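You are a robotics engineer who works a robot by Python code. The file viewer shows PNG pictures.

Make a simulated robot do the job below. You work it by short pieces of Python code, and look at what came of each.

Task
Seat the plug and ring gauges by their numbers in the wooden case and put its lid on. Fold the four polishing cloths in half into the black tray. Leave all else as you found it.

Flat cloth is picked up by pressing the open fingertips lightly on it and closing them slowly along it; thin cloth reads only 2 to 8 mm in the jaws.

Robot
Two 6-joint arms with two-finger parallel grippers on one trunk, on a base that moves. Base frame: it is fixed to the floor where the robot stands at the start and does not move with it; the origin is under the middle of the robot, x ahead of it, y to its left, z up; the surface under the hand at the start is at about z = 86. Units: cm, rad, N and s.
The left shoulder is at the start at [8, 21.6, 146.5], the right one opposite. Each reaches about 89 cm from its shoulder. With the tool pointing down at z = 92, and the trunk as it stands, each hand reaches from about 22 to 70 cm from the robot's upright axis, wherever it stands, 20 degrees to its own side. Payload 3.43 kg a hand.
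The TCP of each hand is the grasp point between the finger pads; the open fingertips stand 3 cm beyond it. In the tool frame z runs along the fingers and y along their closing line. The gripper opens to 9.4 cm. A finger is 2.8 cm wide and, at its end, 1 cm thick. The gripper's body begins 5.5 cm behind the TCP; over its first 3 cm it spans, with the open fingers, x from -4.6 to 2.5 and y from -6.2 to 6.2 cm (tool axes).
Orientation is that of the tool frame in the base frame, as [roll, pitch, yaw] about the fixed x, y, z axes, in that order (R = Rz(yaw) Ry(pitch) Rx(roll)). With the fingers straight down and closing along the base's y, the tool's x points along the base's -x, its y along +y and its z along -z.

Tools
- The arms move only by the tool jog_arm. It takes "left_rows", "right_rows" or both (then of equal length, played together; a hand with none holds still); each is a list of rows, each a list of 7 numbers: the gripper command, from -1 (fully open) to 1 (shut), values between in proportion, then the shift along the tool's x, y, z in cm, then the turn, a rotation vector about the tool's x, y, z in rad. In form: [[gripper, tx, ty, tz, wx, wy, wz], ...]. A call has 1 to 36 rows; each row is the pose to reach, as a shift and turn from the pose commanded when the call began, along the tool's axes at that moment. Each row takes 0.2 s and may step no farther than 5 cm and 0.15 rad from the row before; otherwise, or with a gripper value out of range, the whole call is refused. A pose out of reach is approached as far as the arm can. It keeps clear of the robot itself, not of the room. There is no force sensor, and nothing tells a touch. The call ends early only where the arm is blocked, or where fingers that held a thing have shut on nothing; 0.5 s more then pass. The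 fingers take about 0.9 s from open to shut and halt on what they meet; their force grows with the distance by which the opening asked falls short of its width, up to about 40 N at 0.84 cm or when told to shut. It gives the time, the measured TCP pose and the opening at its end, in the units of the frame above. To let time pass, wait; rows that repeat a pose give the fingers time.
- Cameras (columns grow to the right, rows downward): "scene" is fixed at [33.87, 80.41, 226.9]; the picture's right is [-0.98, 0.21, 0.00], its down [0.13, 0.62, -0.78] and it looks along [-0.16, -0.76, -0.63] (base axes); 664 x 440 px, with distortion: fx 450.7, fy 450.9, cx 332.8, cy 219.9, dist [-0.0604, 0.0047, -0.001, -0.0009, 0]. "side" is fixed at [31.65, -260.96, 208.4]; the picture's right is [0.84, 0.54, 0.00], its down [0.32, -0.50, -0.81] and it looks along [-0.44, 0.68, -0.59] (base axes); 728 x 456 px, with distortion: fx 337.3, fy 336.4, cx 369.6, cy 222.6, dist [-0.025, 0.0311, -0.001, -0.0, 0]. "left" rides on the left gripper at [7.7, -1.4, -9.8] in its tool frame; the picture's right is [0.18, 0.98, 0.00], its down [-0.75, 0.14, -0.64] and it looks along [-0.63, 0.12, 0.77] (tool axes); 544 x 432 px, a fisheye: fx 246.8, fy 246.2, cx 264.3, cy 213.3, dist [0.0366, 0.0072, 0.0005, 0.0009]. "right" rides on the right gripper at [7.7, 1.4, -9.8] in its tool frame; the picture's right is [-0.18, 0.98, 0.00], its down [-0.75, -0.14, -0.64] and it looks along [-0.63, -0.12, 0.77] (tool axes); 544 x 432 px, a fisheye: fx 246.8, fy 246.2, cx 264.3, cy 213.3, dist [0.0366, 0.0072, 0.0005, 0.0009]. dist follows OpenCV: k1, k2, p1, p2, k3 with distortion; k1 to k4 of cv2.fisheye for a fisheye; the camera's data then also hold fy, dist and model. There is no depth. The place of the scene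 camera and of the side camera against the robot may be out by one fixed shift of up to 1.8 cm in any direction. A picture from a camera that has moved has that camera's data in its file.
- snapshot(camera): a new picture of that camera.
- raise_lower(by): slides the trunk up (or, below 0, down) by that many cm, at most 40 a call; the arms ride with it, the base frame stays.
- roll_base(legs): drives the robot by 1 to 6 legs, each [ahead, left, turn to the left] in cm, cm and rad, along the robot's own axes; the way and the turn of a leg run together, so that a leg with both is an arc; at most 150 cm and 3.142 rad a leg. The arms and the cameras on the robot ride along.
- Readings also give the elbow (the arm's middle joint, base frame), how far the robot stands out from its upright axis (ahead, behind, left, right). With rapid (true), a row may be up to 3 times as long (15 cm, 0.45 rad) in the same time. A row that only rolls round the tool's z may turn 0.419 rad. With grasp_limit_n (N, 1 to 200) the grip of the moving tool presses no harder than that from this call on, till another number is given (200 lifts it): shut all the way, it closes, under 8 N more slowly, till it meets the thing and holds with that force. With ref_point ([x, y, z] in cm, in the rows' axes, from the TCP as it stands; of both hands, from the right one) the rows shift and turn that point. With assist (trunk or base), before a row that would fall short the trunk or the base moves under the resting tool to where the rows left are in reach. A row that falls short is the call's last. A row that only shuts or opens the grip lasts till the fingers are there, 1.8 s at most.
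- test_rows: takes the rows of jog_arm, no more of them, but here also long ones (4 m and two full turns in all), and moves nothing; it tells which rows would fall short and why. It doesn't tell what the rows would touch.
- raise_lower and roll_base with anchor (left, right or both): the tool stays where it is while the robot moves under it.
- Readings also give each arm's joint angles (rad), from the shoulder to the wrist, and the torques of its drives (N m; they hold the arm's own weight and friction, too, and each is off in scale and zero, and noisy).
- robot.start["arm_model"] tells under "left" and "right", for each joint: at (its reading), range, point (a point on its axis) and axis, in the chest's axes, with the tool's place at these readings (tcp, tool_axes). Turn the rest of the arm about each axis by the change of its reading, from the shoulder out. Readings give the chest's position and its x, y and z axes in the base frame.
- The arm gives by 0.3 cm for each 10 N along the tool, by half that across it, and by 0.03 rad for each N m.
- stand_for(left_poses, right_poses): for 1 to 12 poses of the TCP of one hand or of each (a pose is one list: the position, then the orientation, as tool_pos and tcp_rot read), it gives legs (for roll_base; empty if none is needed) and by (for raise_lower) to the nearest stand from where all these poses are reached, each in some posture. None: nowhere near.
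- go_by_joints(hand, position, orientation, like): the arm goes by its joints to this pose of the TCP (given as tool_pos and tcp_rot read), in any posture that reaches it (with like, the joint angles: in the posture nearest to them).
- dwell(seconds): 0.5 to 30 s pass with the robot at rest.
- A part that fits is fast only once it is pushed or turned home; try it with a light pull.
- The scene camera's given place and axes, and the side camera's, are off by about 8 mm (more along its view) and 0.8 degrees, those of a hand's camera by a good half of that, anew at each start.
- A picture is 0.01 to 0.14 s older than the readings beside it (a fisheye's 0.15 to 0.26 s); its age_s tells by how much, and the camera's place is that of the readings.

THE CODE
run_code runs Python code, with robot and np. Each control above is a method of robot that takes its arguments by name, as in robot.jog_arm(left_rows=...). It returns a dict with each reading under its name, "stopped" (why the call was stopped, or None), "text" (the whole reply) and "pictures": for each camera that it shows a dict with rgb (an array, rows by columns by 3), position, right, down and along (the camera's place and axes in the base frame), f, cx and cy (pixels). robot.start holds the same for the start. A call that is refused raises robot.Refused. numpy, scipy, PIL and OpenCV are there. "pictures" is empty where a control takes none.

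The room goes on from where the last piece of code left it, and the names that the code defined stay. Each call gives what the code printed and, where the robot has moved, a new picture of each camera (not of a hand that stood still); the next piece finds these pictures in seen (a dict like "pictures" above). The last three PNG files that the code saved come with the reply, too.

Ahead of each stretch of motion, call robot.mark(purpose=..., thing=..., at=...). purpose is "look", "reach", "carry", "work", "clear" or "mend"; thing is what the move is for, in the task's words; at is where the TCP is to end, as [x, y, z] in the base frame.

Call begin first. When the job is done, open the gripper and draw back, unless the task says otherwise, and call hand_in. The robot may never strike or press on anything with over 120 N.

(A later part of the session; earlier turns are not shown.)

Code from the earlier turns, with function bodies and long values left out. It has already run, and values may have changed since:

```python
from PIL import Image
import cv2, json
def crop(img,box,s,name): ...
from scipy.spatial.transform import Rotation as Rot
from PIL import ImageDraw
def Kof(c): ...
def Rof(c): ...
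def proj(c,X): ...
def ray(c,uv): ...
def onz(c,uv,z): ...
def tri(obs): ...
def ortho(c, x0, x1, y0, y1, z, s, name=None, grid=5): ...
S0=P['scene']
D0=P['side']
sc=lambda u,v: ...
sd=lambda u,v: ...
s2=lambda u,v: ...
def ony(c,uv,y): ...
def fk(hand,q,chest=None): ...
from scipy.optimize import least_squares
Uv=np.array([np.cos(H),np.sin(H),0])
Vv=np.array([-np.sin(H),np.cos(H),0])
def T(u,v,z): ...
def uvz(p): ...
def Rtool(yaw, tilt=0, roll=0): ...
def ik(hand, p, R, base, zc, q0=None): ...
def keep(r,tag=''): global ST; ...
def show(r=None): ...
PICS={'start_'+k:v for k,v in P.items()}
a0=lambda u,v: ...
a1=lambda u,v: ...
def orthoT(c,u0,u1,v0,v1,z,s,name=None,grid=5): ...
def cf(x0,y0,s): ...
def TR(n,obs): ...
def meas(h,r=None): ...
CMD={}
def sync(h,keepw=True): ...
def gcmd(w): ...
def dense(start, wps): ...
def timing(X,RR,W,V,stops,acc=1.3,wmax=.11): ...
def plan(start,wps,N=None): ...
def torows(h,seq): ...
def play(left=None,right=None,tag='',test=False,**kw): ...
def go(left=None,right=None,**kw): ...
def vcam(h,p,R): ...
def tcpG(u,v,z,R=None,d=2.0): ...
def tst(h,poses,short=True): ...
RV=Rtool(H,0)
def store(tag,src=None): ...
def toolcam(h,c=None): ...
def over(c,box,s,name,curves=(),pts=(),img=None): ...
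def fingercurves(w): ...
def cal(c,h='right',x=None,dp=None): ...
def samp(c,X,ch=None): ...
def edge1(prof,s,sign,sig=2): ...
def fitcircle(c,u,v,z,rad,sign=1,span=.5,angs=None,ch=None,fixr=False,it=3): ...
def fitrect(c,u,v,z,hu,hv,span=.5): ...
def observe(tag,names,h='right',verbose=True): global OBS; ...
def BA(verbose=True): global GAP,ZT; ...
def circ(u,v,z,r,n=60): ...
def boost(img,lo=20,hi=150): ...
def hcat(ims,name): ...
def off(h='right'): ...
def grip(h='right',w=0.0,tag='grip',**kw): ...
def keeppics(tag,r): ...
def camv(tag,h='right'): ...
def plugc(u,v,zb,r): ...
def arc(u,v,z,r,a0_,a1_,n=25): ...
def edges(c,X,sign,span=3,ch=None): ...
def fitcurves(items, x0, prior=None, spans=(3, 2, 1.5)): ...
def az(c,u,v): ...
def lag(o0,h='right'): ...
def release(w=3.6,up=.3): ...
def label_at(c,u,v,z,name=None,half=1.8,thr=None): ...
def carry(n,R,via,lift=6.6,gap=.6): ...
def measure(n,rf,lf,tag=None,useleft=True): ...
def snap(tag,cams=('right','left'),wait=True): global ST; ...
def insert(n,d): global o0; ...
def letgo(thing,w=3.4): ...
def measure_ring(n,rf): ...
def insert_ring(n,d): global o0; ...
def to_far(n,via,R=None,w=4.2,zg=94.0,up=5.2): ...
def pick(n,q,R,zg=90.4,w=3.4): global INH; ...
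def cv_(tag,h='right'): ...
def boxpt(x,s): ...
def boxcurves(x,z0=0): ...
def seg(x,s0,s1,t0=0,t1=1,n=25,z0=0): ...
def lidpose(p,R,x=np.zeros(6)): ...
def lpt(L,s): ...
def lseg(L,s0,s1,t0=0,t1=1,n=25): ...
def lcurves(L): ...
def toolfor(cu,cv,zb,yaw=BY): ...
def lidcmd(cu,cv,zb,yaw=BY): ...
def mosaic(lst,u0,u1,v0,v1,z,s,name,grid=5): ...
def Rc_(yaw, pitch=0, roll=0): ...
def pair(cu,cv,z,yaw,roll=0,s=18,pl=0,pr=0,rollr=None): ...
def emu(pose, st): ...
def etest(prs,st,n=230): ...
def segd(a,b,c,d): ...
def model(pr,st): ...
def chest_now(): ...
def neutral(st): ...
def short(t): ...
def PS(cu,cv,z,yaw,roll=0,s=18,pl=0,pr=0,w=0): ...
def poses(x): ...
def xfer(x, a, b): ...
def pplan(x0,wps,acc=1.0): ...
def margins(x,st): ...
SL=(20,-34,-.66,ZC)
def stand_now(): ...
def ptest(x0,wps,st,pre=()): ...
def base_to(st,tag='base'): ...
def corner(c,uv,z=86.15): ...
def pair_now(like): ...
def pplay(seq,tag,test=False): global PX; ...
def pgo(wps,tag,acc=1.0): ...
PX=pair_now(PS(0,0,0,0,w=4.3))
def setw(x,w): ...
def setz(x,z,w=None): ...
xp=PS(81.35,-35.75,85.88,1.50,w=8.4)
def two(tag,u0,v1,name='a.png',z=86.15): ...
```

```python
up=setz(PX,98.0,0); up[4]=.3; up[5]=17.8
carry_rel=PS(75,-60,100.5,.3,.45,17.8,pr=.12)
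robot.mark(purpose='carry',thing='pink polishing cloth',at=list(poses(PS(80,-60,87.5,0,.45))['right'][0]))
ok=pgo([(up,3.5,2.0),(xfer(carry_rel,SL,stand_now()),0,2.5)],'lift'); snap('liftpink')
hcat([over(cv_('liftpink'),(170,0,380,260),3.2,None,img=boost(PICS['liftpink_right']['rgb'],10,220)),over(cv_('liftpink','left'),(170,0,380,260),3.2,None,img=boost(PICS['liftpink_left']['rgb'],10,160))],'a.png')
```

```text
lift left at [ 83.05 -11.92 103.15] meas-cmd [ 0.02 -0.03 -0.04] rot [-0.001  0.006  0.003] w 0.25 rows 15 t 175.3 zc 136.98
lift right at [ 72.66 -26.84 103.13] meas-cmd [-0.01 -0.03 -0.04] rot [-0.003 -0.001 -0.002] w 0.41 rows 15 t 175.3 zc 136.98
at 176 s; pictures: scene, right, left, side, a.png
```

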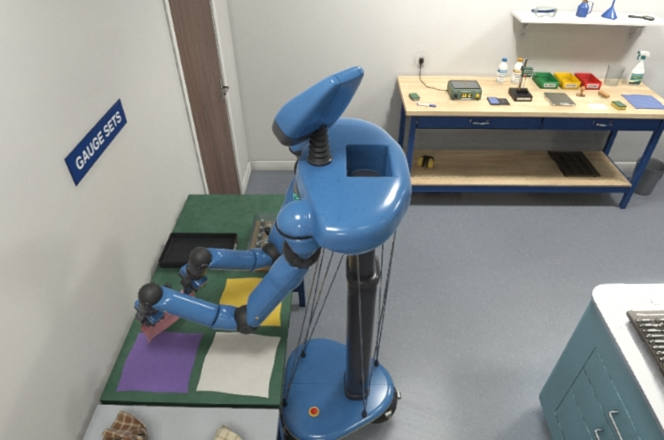

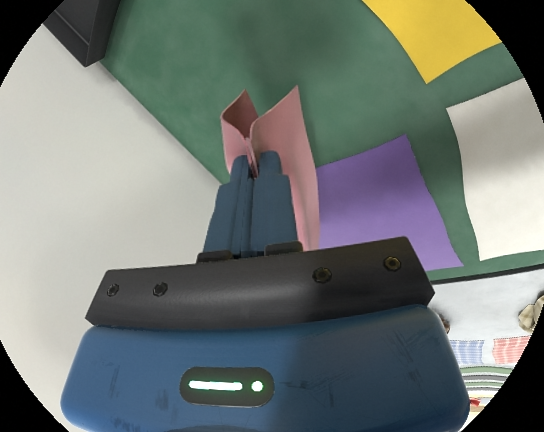

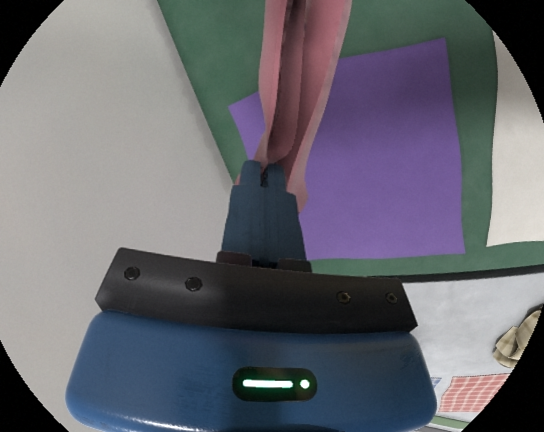

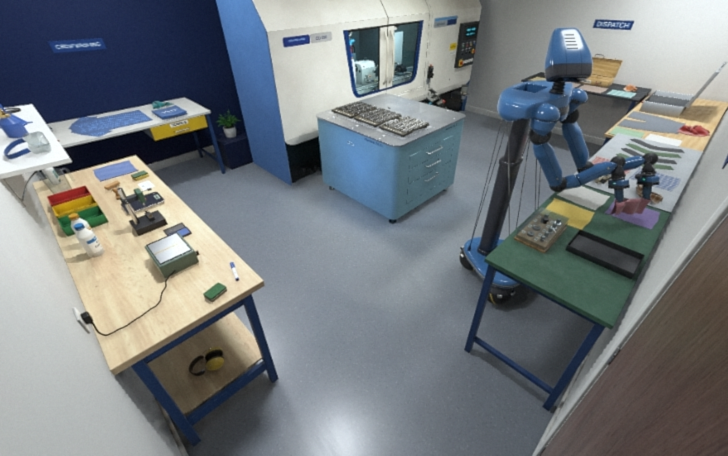

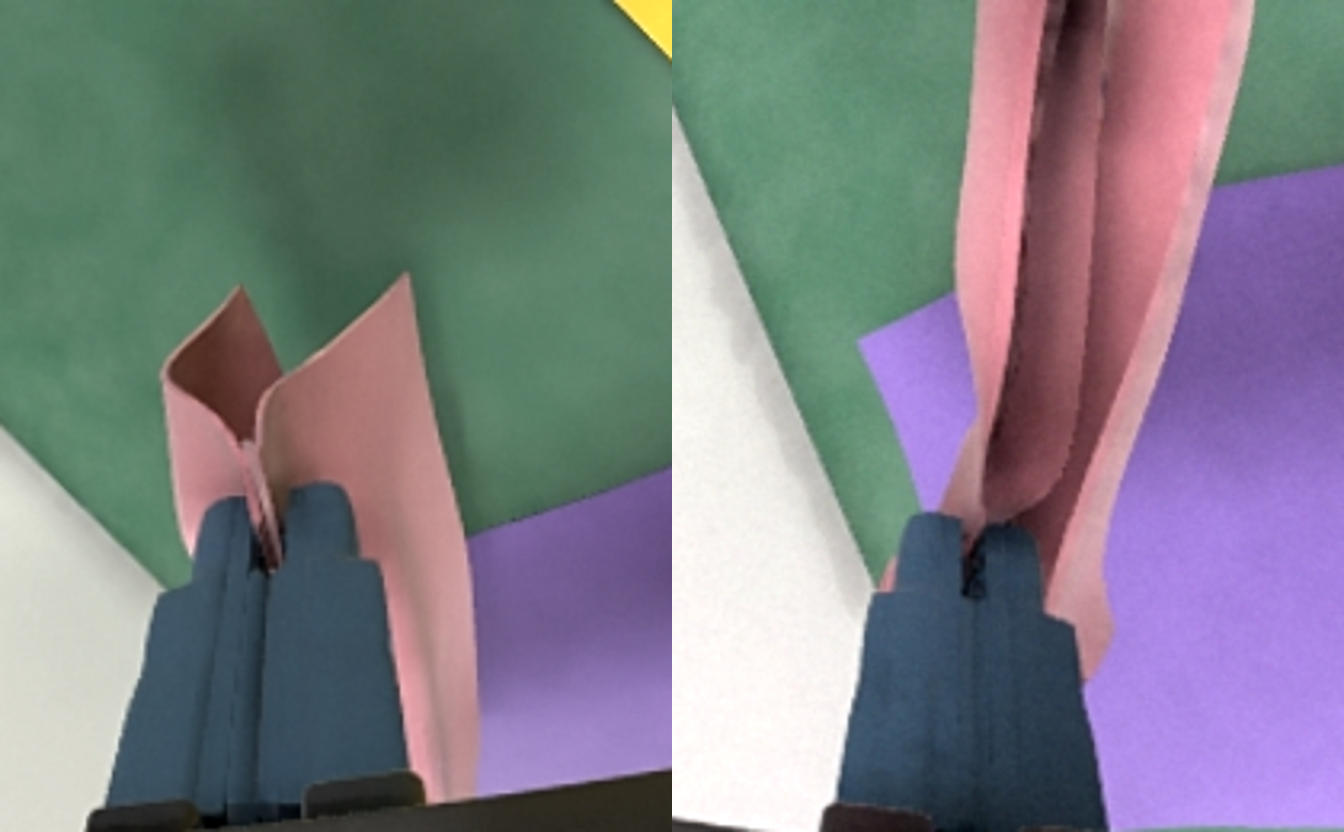

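```python
store('liftpink2')
KP={'yNL':(39.3,-22.9,86.15),'yNR':(39.8,-47.8,86.15),'yFL':(64.6,-22.65,86.15),'yFR':(64.95,-47.7,86.15),'pNL':(69.25,-22.0,86.15),'pNR':(67.9,-47.0,86.15),'pFL':(94.3,-23.6,86.15),'pFR':(92.9,-48.6,86.15),
 'wNL':(40.6,7.2,86.15),'wNR':(38.8,-17.7,86.15),'wFL':(65.7,5.2,86.15),'uNL':(68.5,6.2,86.15),'uFL':(94,6.8,86.15),'tFR':(97.9,-110,86),'tNR':(36.3,-110.1,86),'knob':(70.22,-92.88,95.4)}
so={'yNL':sc(858,702),'yNR':sc(881,491),'yFL':sc(570,696),'yFR':sc(616,491),'pNL':sc(513,706),'pNR':sc(586,495),'pFL':sc(235,686),'pFR':sc(330,481),'wNL':sc(804,1024),'wNR':sc(861,752),'wFL':sc(478,993),'uNL':sc(441,1003),'uFL':sc(121,995),'tFR':sc(445,113),'tNR':sc(958,113),'knob':sc(637,131)}
do={'yNL':sd(437,197),'yFL':sd(624,261),'yFR':sd(565,346),'pNL':sd(668,277),'pFL':sd(900,367),'wNL':sd(512,116),'wNR':sd(443,175),'wFL':sd(701,180),'uNL':sd(726,190),'uFL':sd(948,264),'tFR':sd(715,832),'tNR':sd(78,490),'knob':sd(488,497)}
def adj(c,x):
    M=Rot.from_rotvec(x[3:6]).as_matrix()@Rof(c); d=dict(c); d.update(position=c['position']+x[:3],right=M[0],down=M[1],along=M[2]); return d
FIX={}
for k,c,ob in (('scene',S0,so),('side',D0,do)):
    r=least_squares(lambda x:np.r_[np.concatenate([proj(adj(c,x),T(*KP[n]))[0]-np.array(p) for n,p in ob.items()])/.5,x/[1.2,1.2,1.2,.012,.012,.012]],np.zeros(6),loss='soft_l1'); FIX[k]=r.x; print(k,r.x.round(3),np.abs(r.fun[:-6]*.5).mean().round(2))
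def fx(tag,k): return adj(PICS[tag+'_'+k],FIX[k])
x=PX; d=np.cos(x[3])*Uv+np.sin(x[3])*Vv; c0=T(*x[:3])
cv=[np.array([c0-12.5*d-[0,0,k],c0+12.5*d-[0,0,k]]) for k in (0,5,10)]
hcat([over(fx('liftpink2','side'),(595,175,665,235),10,None,cv),over(fx('liftpink2','scene'),(125,285,200,350),8,None,cv)],'a.png')
```

```text
scene [ 1.858  0.698  0.578 -0.002  0.006  0.003] 0.36
side [ 0.434 -0.559  1.094  0.011  0.    -0.   ] 0.61
at 176 s; pictures: a.png
```

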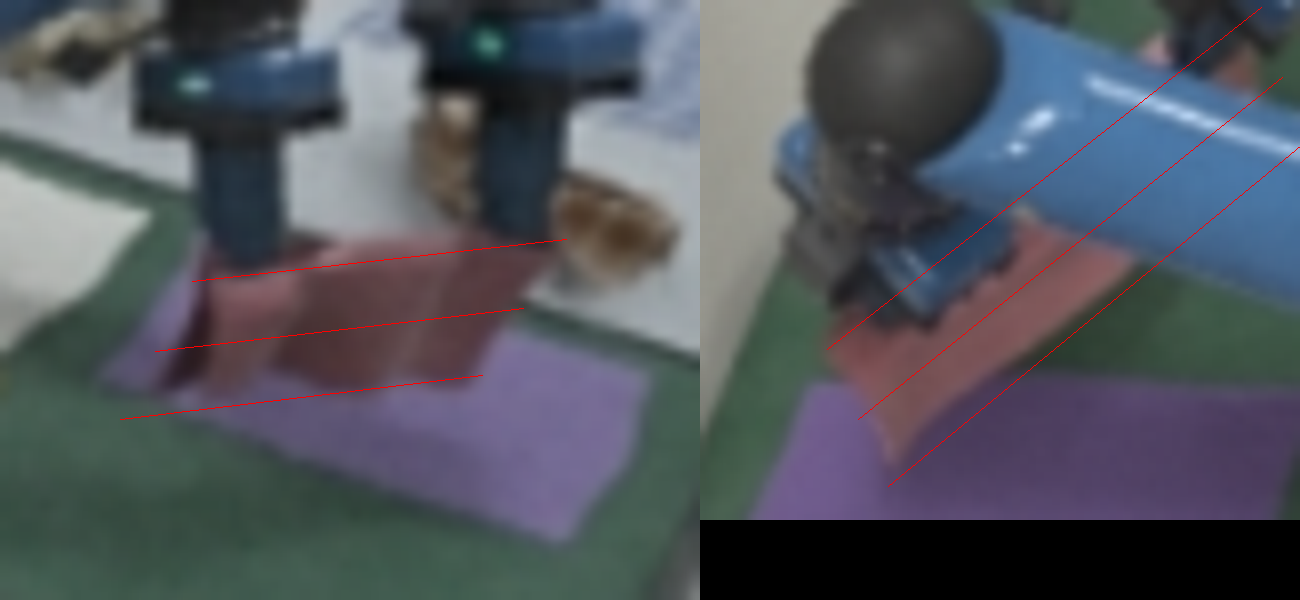

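```python
def base_with(st,tag):
    global PX
    a,b=base_to(st,tag); PX=pair_now(xfer(PX,a,b)); print('PX',PX.round(2)); return not ST.get('stopped')
if base_with(SL,'toTray'):
    s=17.8
    lay=[(PS(80.3,-72.3,99.3,0,.42,s,pr=.12),3,2.5),(PS(80.3,-72.3,96.2,0,.42,s,pr=.12),1.2,1.6),(PS(80.3,-66,92.6,0,.45,s,pr=.1),3,1.6),(PS(80.3,-61.6,88.3,0,.45,s,pr=.1),1.5,1.6),(PS(80.3,-60,87.6,0,.45,s,pr=.1),0,1.2)]
    ok=pgo(lay,'lay',acc=.7); snap('laypink')
    Image.fromarray(np.hstack([boost(PICS['laypink_right']['rgb'],10,200)[:300],boost(PICS['laypink_left']['rgb'],10,170)[:300]])).resize((1414,390),Image.BICUBIC).save('a.png')
```

```text
stand [ 20.06  -33.998  -0.648 136.98 ] t 178.3 [66.0, 39.0, 38.0, 35.0]
PX [ 75.18 -59.22 100.42   0.31   0.45  17.8    0.     0.12   0.  ]
lay left at [ 89.14 -58.72  90.42] meas-cmd [-0.06 -0.03  0.12] rot [-0.003  0.003  0.001] w 0.25 rows 21 t 183.0 zc 136.99
lay right at [ 71.17 -58.71  90.4 ] meas-cmd [ 0.07 -0.01  0.11] rot [-0.    -0.004 -0.   ] w 0.45 rows 21 t 183.0 zc 136.99
at 184 s; pictures: scene, right, left, side, a.png
```

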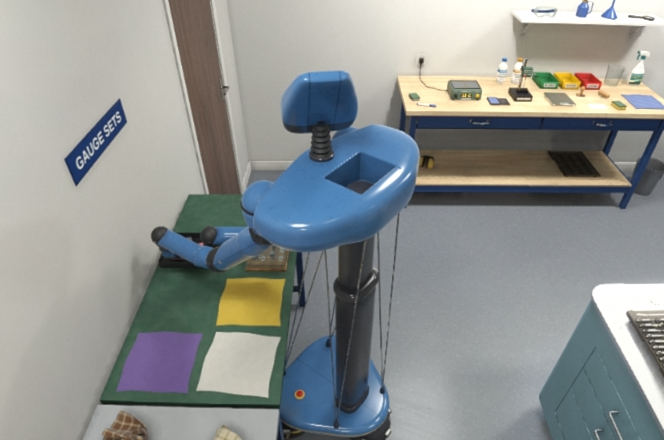

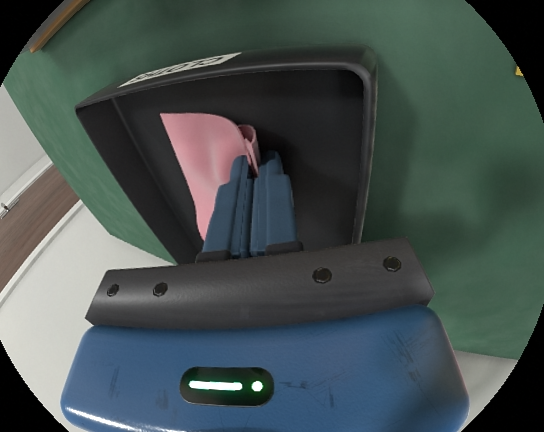

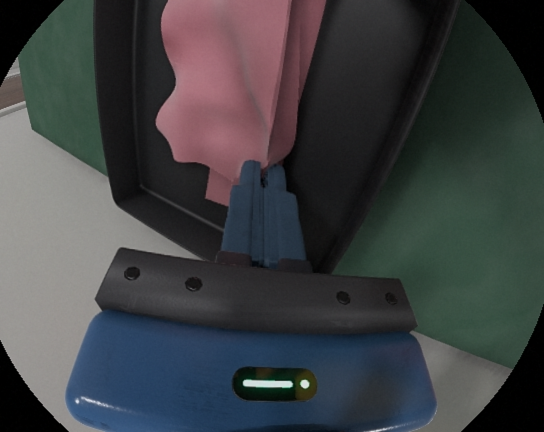

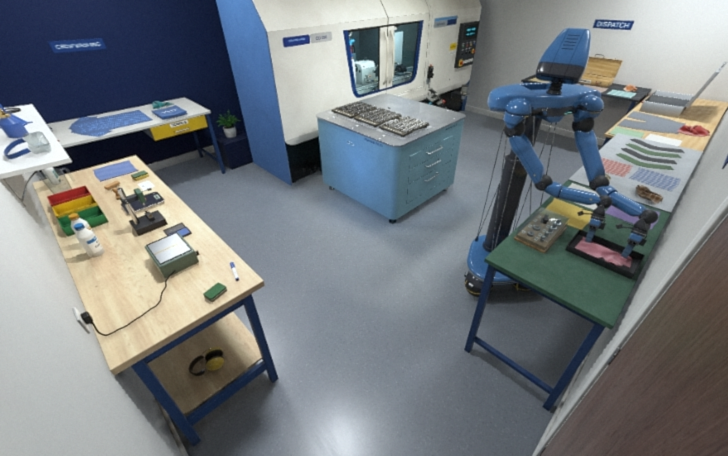

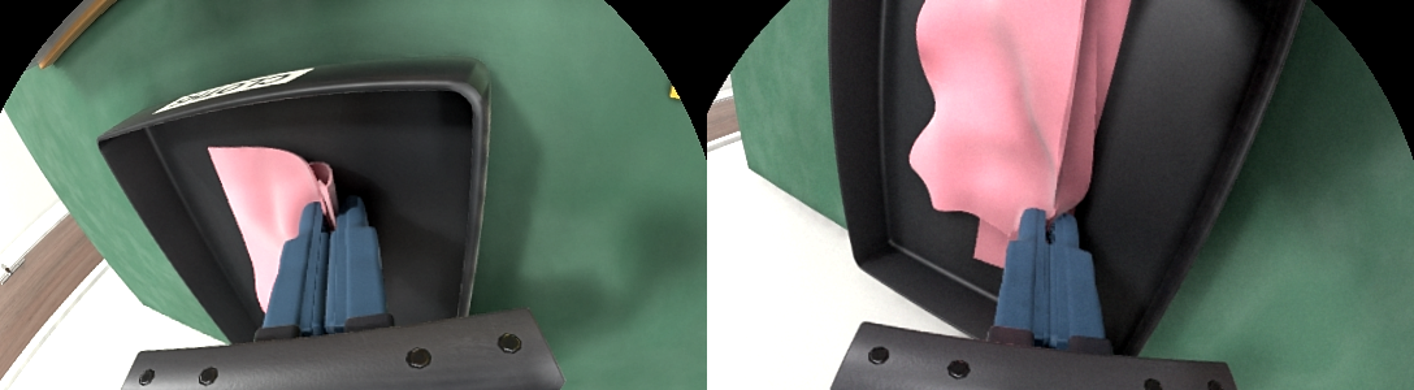

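```python
two('laypink',61,-45,'a.png',z=86.6)
hcat([over(cv_('laypink','left'),(130,0,340,240),3.6,None,img=boost(PICS['laypink_left']['rgb'],10,190)),over(cv_('laypink'),(140,90,300,260),4,None,img=boost(PICS['laypink_right']['rgb'],10,230))],'b.png')
crop(seen['side']['rgb'],(560,225,650,285),10,'c.png')
```

```text
at 184 s; pictures: a.png, b.png, c.png
```

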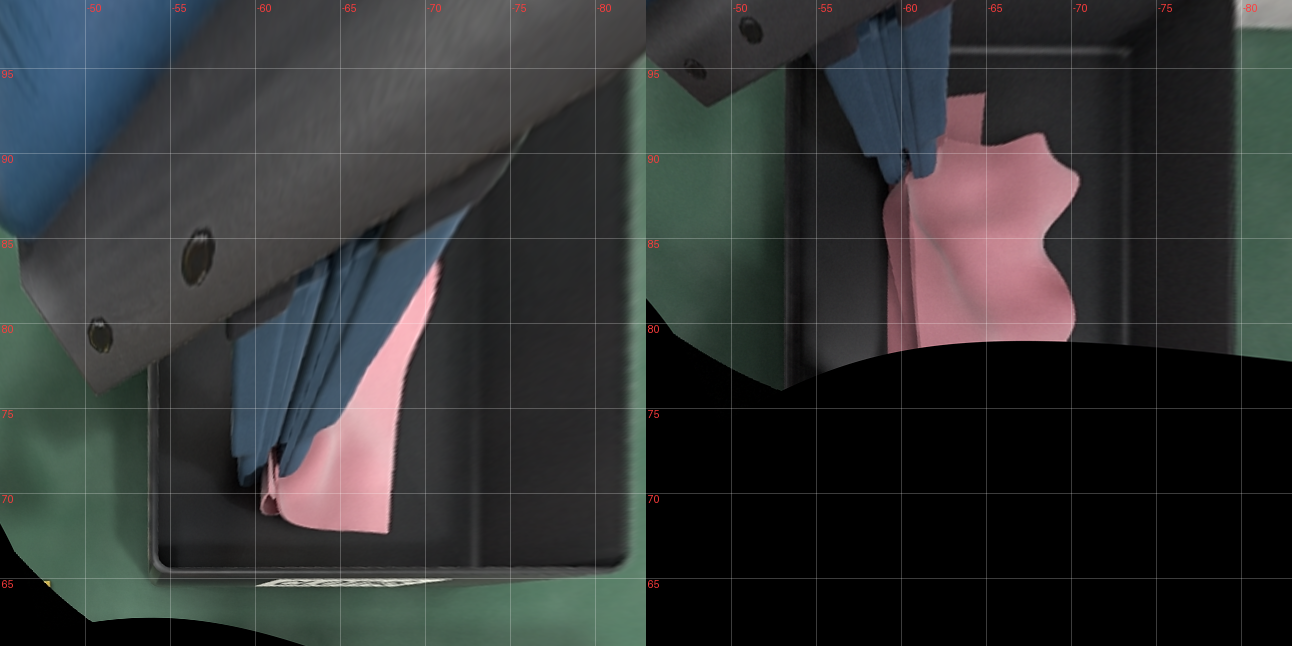

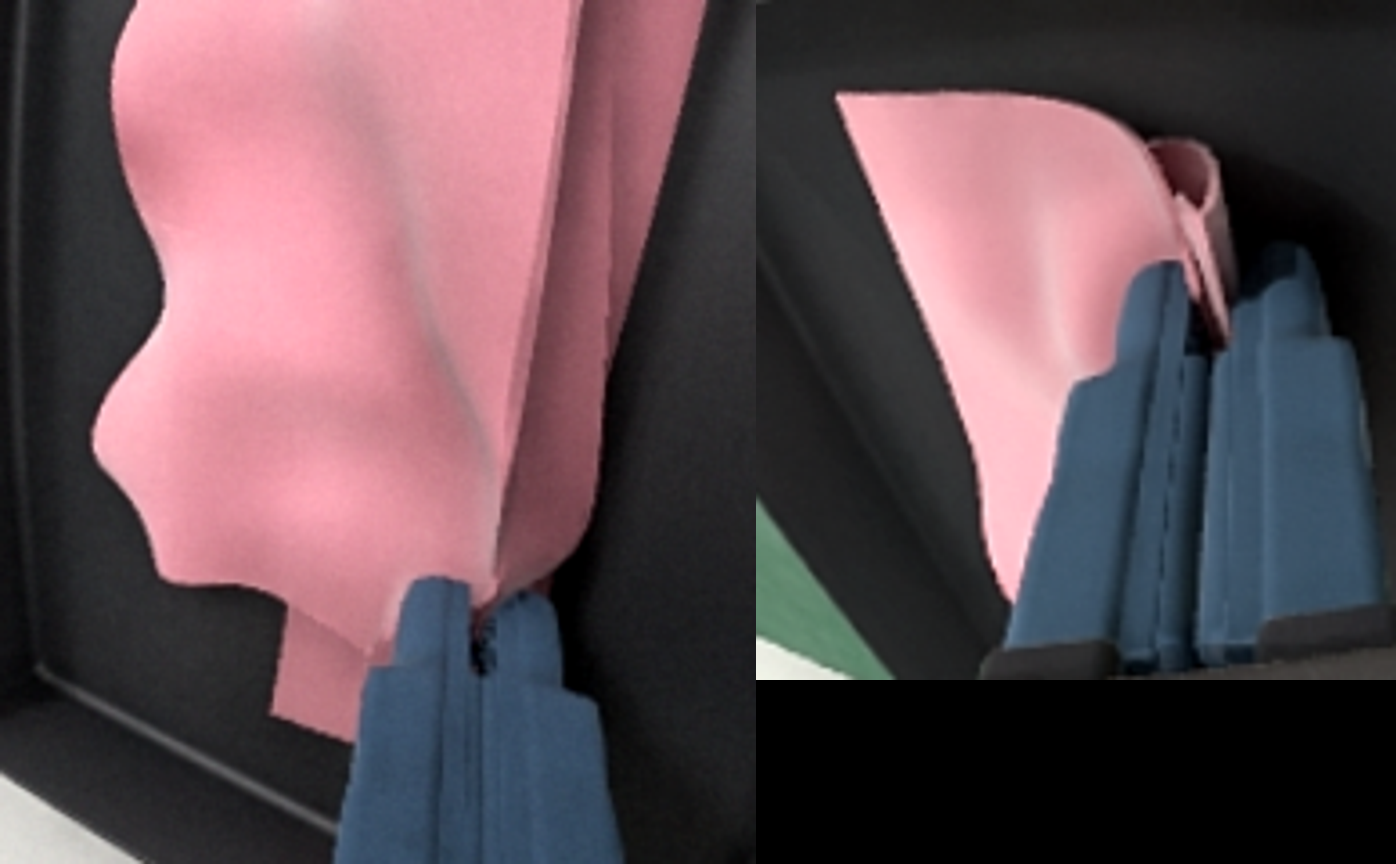

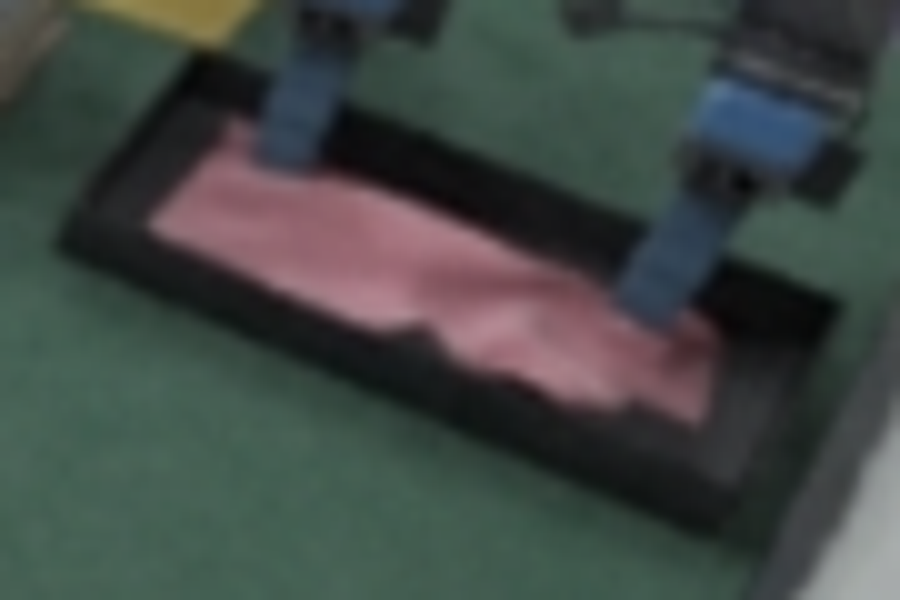

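```python
robot.mark(purpose='clear',thing='pink polishing cloth',at=list(poses(PS(80.3,-57,95,0,.4))['right'][0]))
x1=PX.copy(); x1[2]+=.3; x1[8]=2.4
pplay([x1],'open')
ok=pgo([(PS(80.3,-58.3,90.5,0,.45,17.8,pr=.1,w=2.6),1.5,1.5),(PS(80.3,-58.5,96,0,.35,18,pr=.12,w=4.5),0,2.5)],'out'); snap('outpink')
two('outpink',61,-45,'a.png',z=86.7)
hcat([over(cv_('outpink','left'),(110,0,340,240),3,None,img=boost(PICS['outpink_left']['rgb'],10,190)),over(cv_('outpink'),(110,30,340,270),3,None,img=boost(PICS['outpink_right']['rgb'],10,230))],'b.png')
```

```text
open left at [ 89.17 -58.72  90.62] meas-cmd [-0.03 -0.02  0.02] rot [-0.001  0.003  0.001] w 2.36 rows 1 t 184.6 zc 136.98
open right at [ 71.05 -58.73  90.54] meas-cmd [-0.05 -0.03 -0.05] rot [ 0.001 -0.004 -0.   ] w 2.36 rows 1 t 184.6 zc 136.98
out left at [ 89.3  -57.46  98.83] meas-cmd [-0.    0.01  0.01] rot [-0.003  0.001  0.005] w 4.54 rows 6 t 186.5 zc 136.98
out right at [ 70.91 -57.52  98.78] meas-cmd [-0.03 -0.04 -0.02] rot [-0.     0.001  0.004] w 4.55 rows 6 t 186.5 zc 136.98
at 187 s; pictures: scene, right, left, side, a.png, b.png
```

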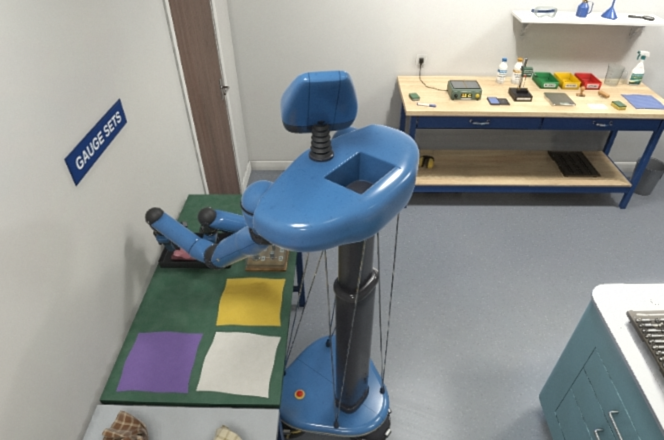

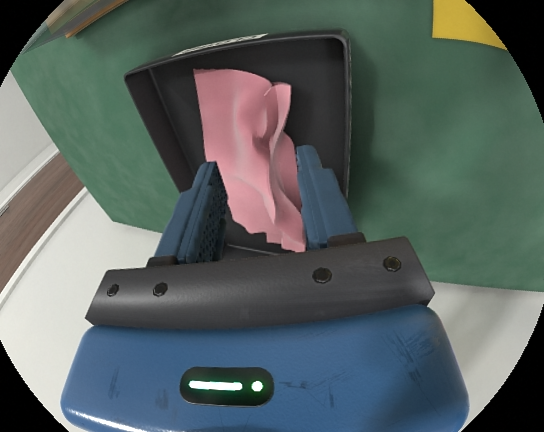

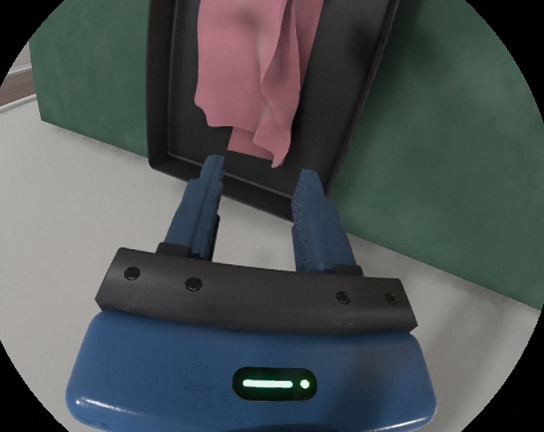

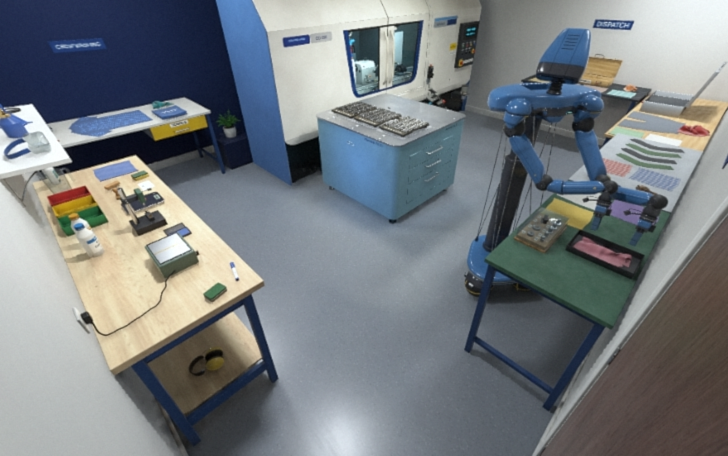

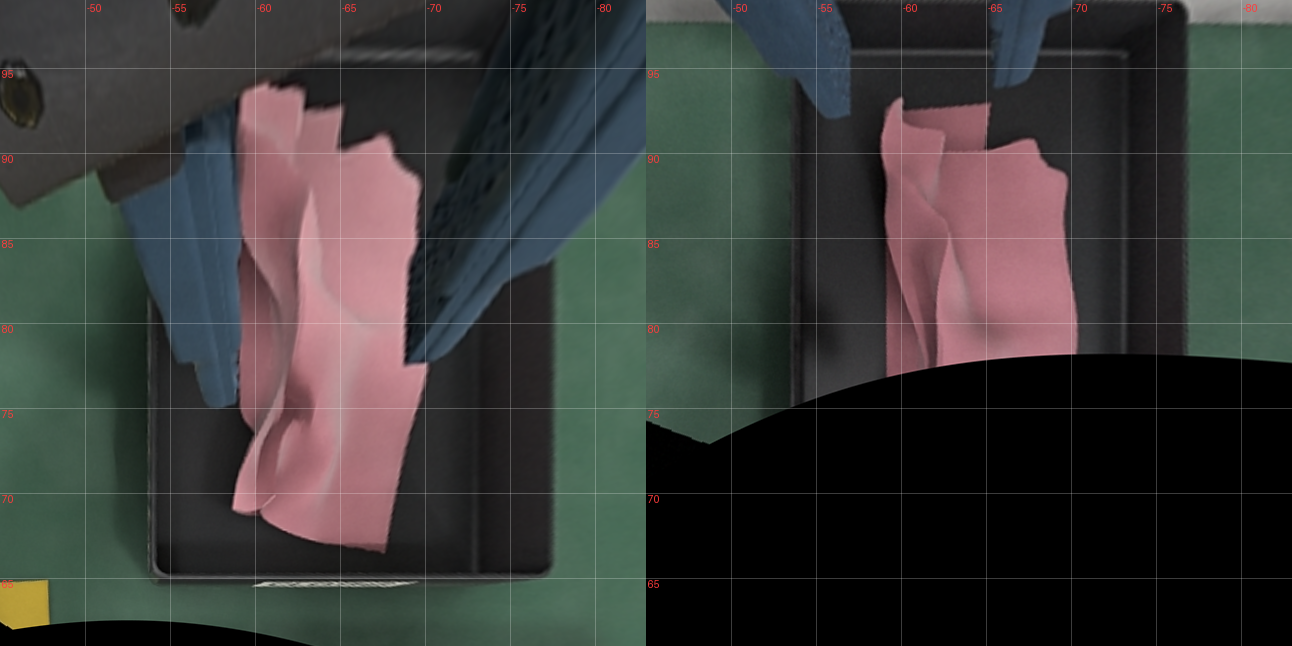

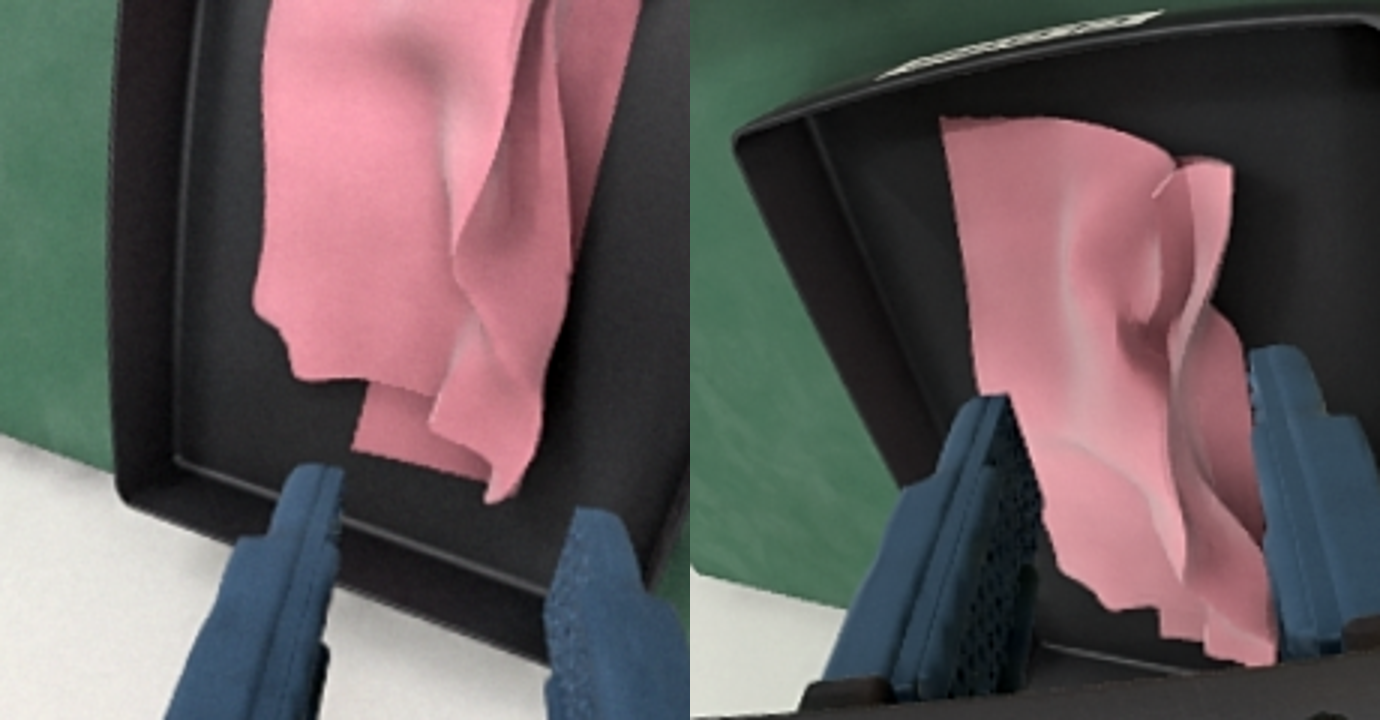

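```python
def loc(img,box,s):
    a=img[box[1]:box[3],box[0]:box[2]]; im=np.array(Image.fromarray(a).resize((int(a.shape[1]*s),int(a.shape[0]*s)),Image.LANCZOS)).astype(float)
    g=im[...,0]*.5+im[...,1]*.3+im[...,2]*.2; g=cv2.GaussianBlur(g,(0,0),s*.5); m=g>70
    lo,hi=np.percentile(g[m],[2,99]); return Image.fromarray(np.clip((g-lo*.85)/(hi-lo*.85)*255,0,255).astype(np.uint8)).convert('RGB')
def avg(h,n=6): return np.mean([robot.snapshot(camera=h)['pictures'][h]['rgb'].astype(float) for _ in range(n)],0)
AL=avg('left');AR=avg('right'); print(np.abs(AL-PICS['outpink_left']['rgb']).mean())
loc(AL.astype(np.uint8),(185,0,330,175),7).save('a.png'); loc(AR.astype(np.uint8),(185,60,315,260),6.5).save('b.png')
```

```text
6.28622477154442
at 187 s; pictures: a.png, b.png
```

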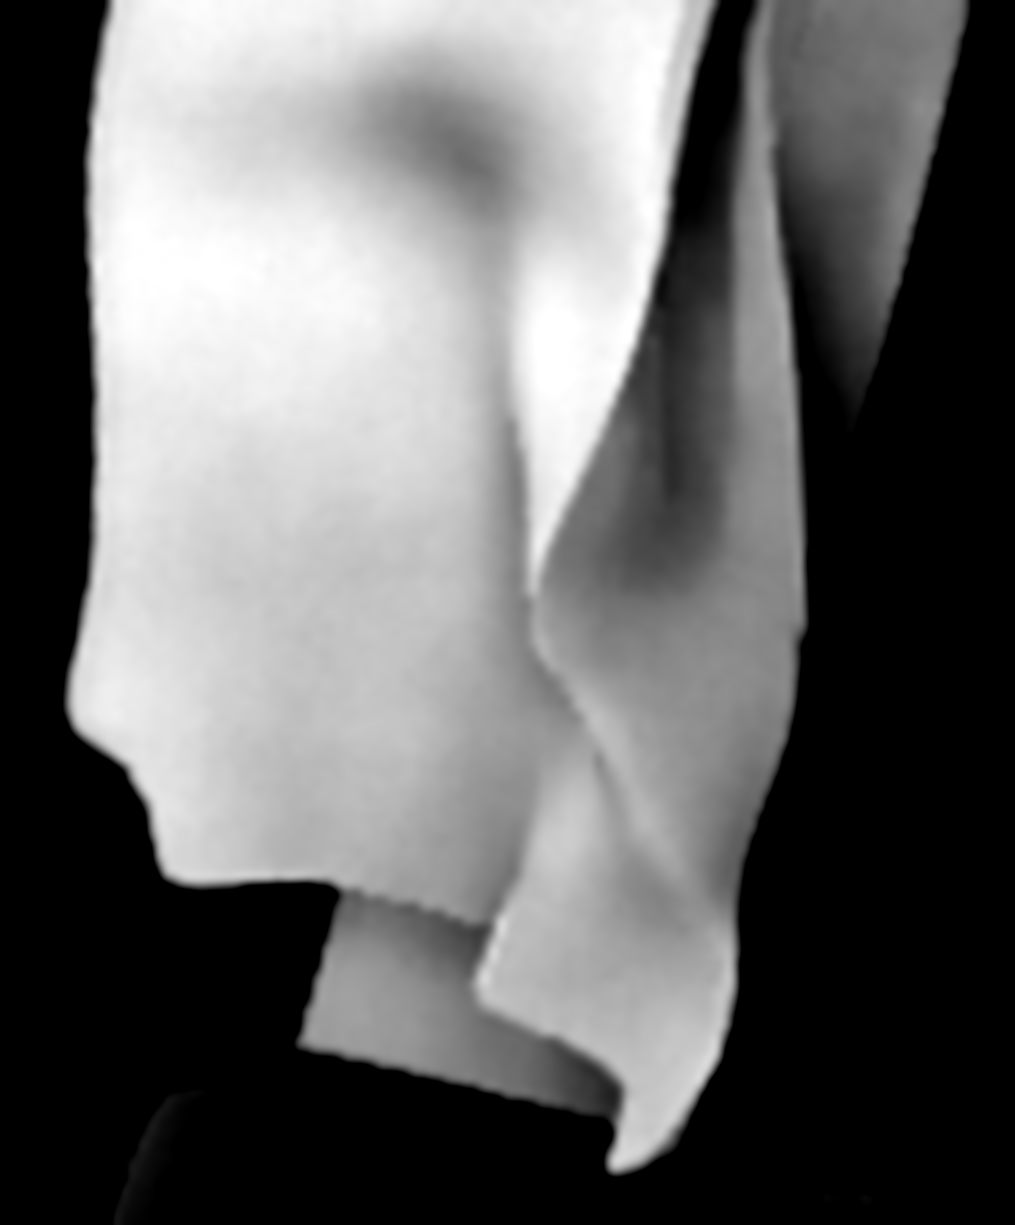

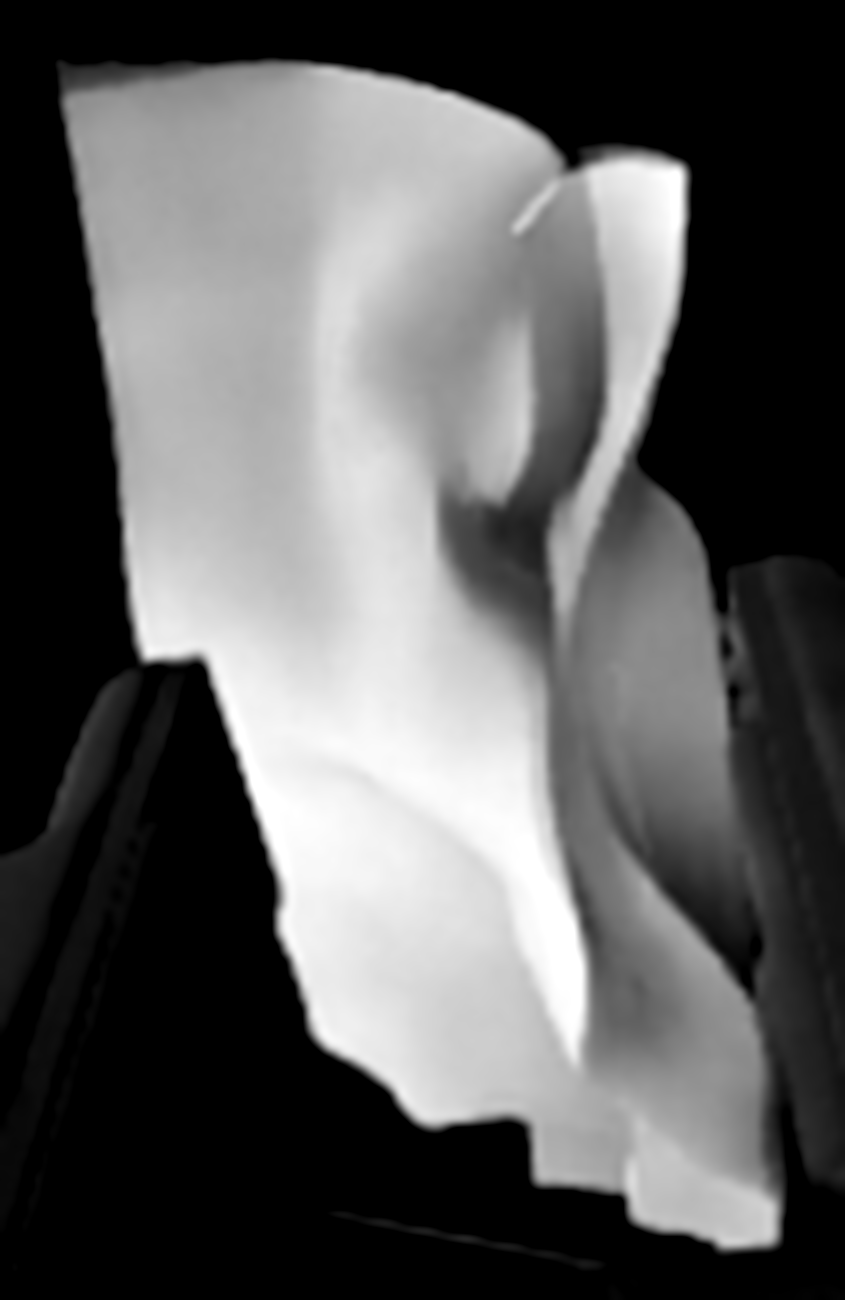

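```python
def tipT(u,v,z,R): return T(u,v,z)-3*R[:,2]
robot.mark(purpose='mend',thing='pink polishing cloth',at=list(tipT(72.3,-70,86.5,RV)))
wp=[dict(p=tipT(72.3,-65.8,90.5,RV),R=RV,w=0.0,r=3,v=2.5),dict(p=tipT(72.3,-65.8,86.45,RV),v=1.2)]
t=go(right=wp,test=True)['text']; print(t)
if 'every row' in t:
    go(right=wp,tag='touch'); print(ST['right_joint torques']); snap('touch1')
    two('touch1',61,-45,'a.png',z=86.6)
```

```text
every row is in reach
touch right at [ 72.29 -65.82  89.65] meas-cmd [-0.01 -0.02  0.2 ] rot [-0.001  0.002 -0.002] w 0.0 rows 10 t 189.5 zc 136.99
[-0.39, 17.63, -0.14, 5.51, -0.02, 0.14, -0.04]
at 190 s; pictures: scene, right, side, a.png
```

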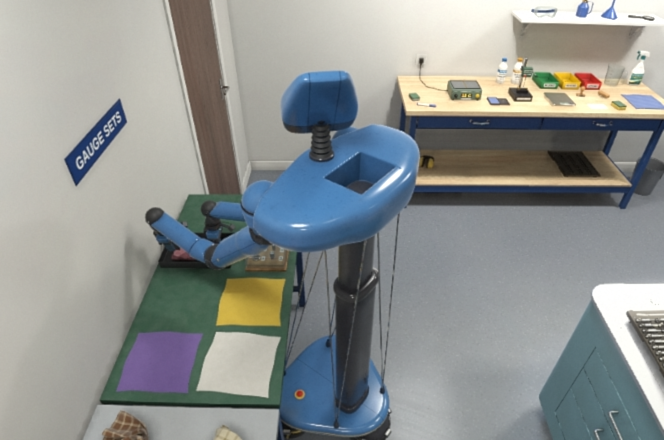

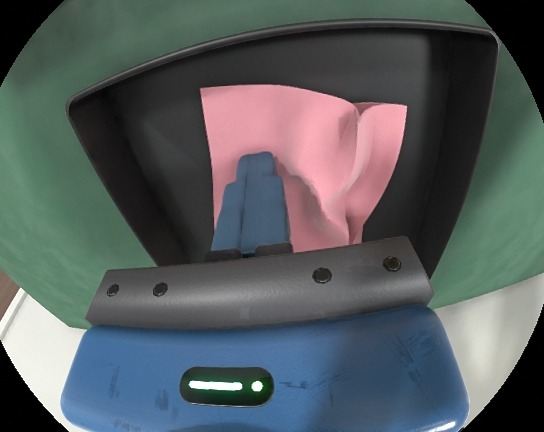

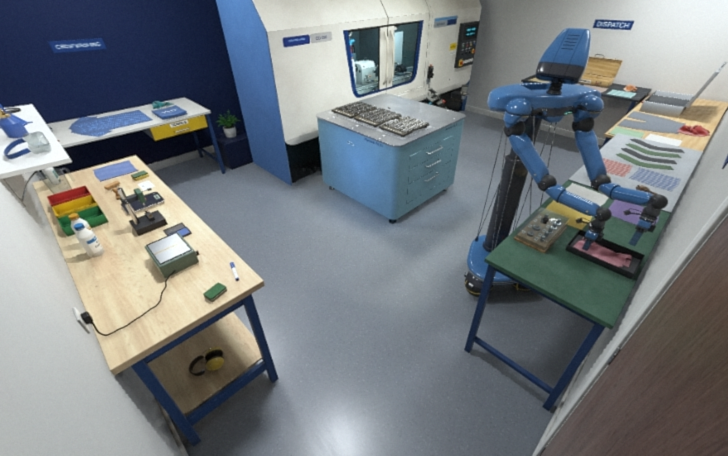

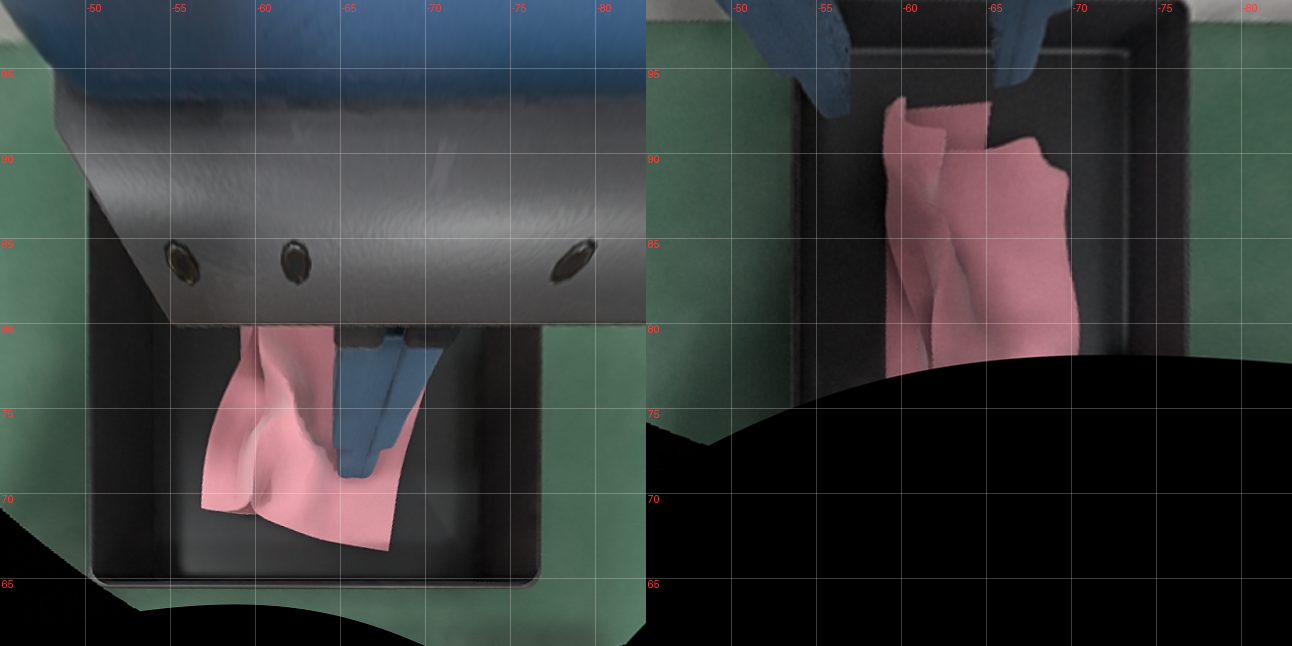

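```python
go(right=[dict(p=tipT(72.3,-69.8,86.42,RV),v=.7)],tag='stroke'); print(ST['right_joint torques']); snap('stroke1')
two('stroke1',61,-45,'a.png',z=86.6)
```

```text
stroke right at [ 72.37 -69.76  89.64] meas-cmd [0.07 0.04 0.22] rot [-0.  0.  0.] w 0.0 rows 6 t 191.5 zc 136.98
[-0.01, 17.98, -0.15, 5.65, -0.31, 0.12, -0.06]
at 192 s; pictures: scene, right, side, a.png
```

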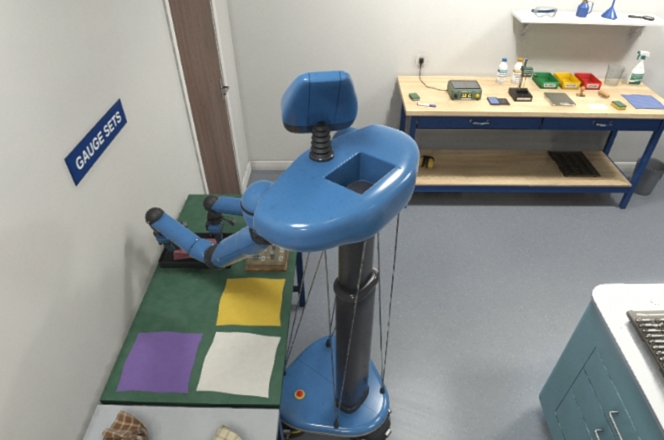

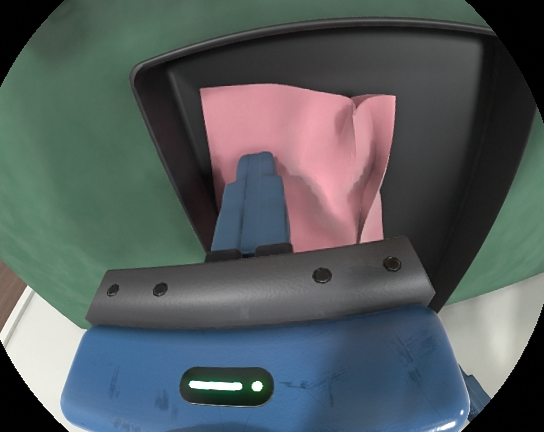

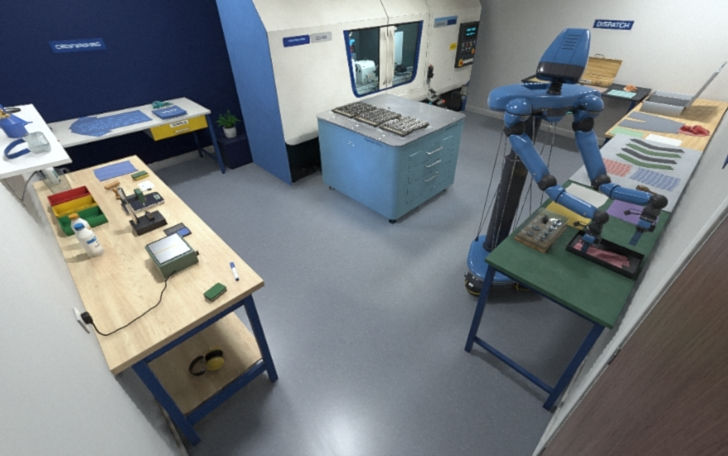

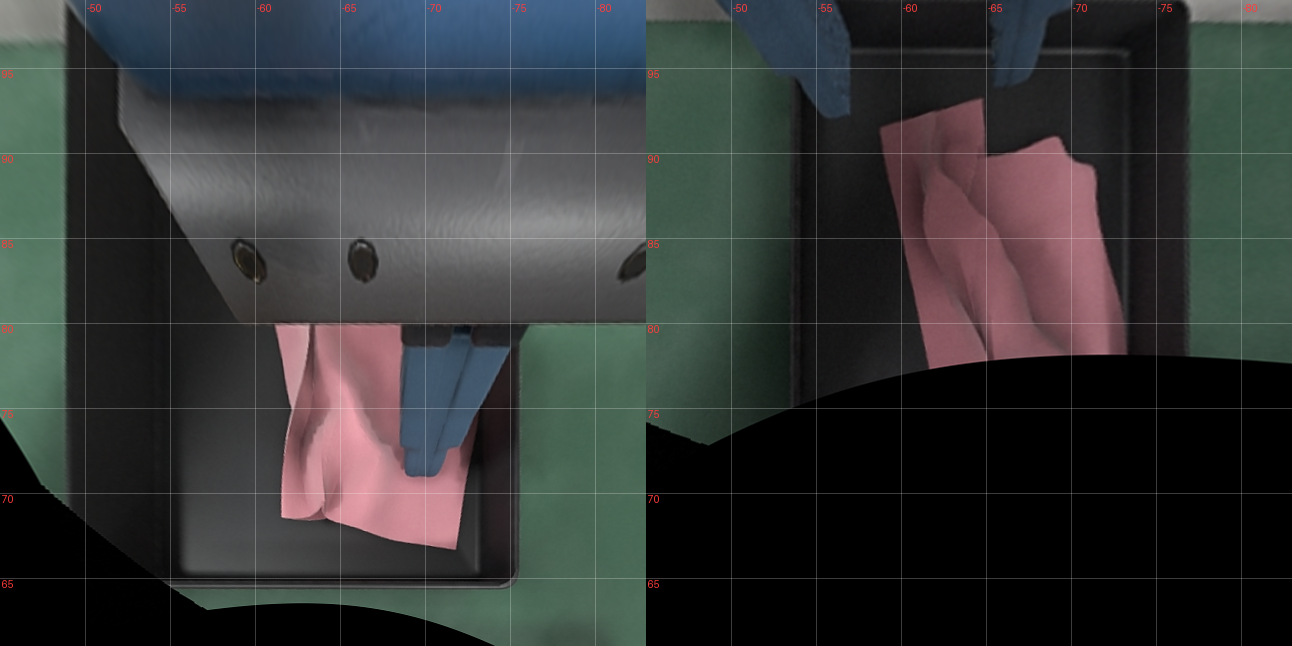

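```python
hcat([loc(PICS['stroke1_left']['rgb'],(175,0,335,175),5),loc(PICS['stroke1_right']['rgb'],(300,80,410,255),5)],'a.png')
crop(seen['side']['rgb'],(560,225,650,285),10,'c.png')
```

```text
at 192 s; pictures: a.png, c.png
```

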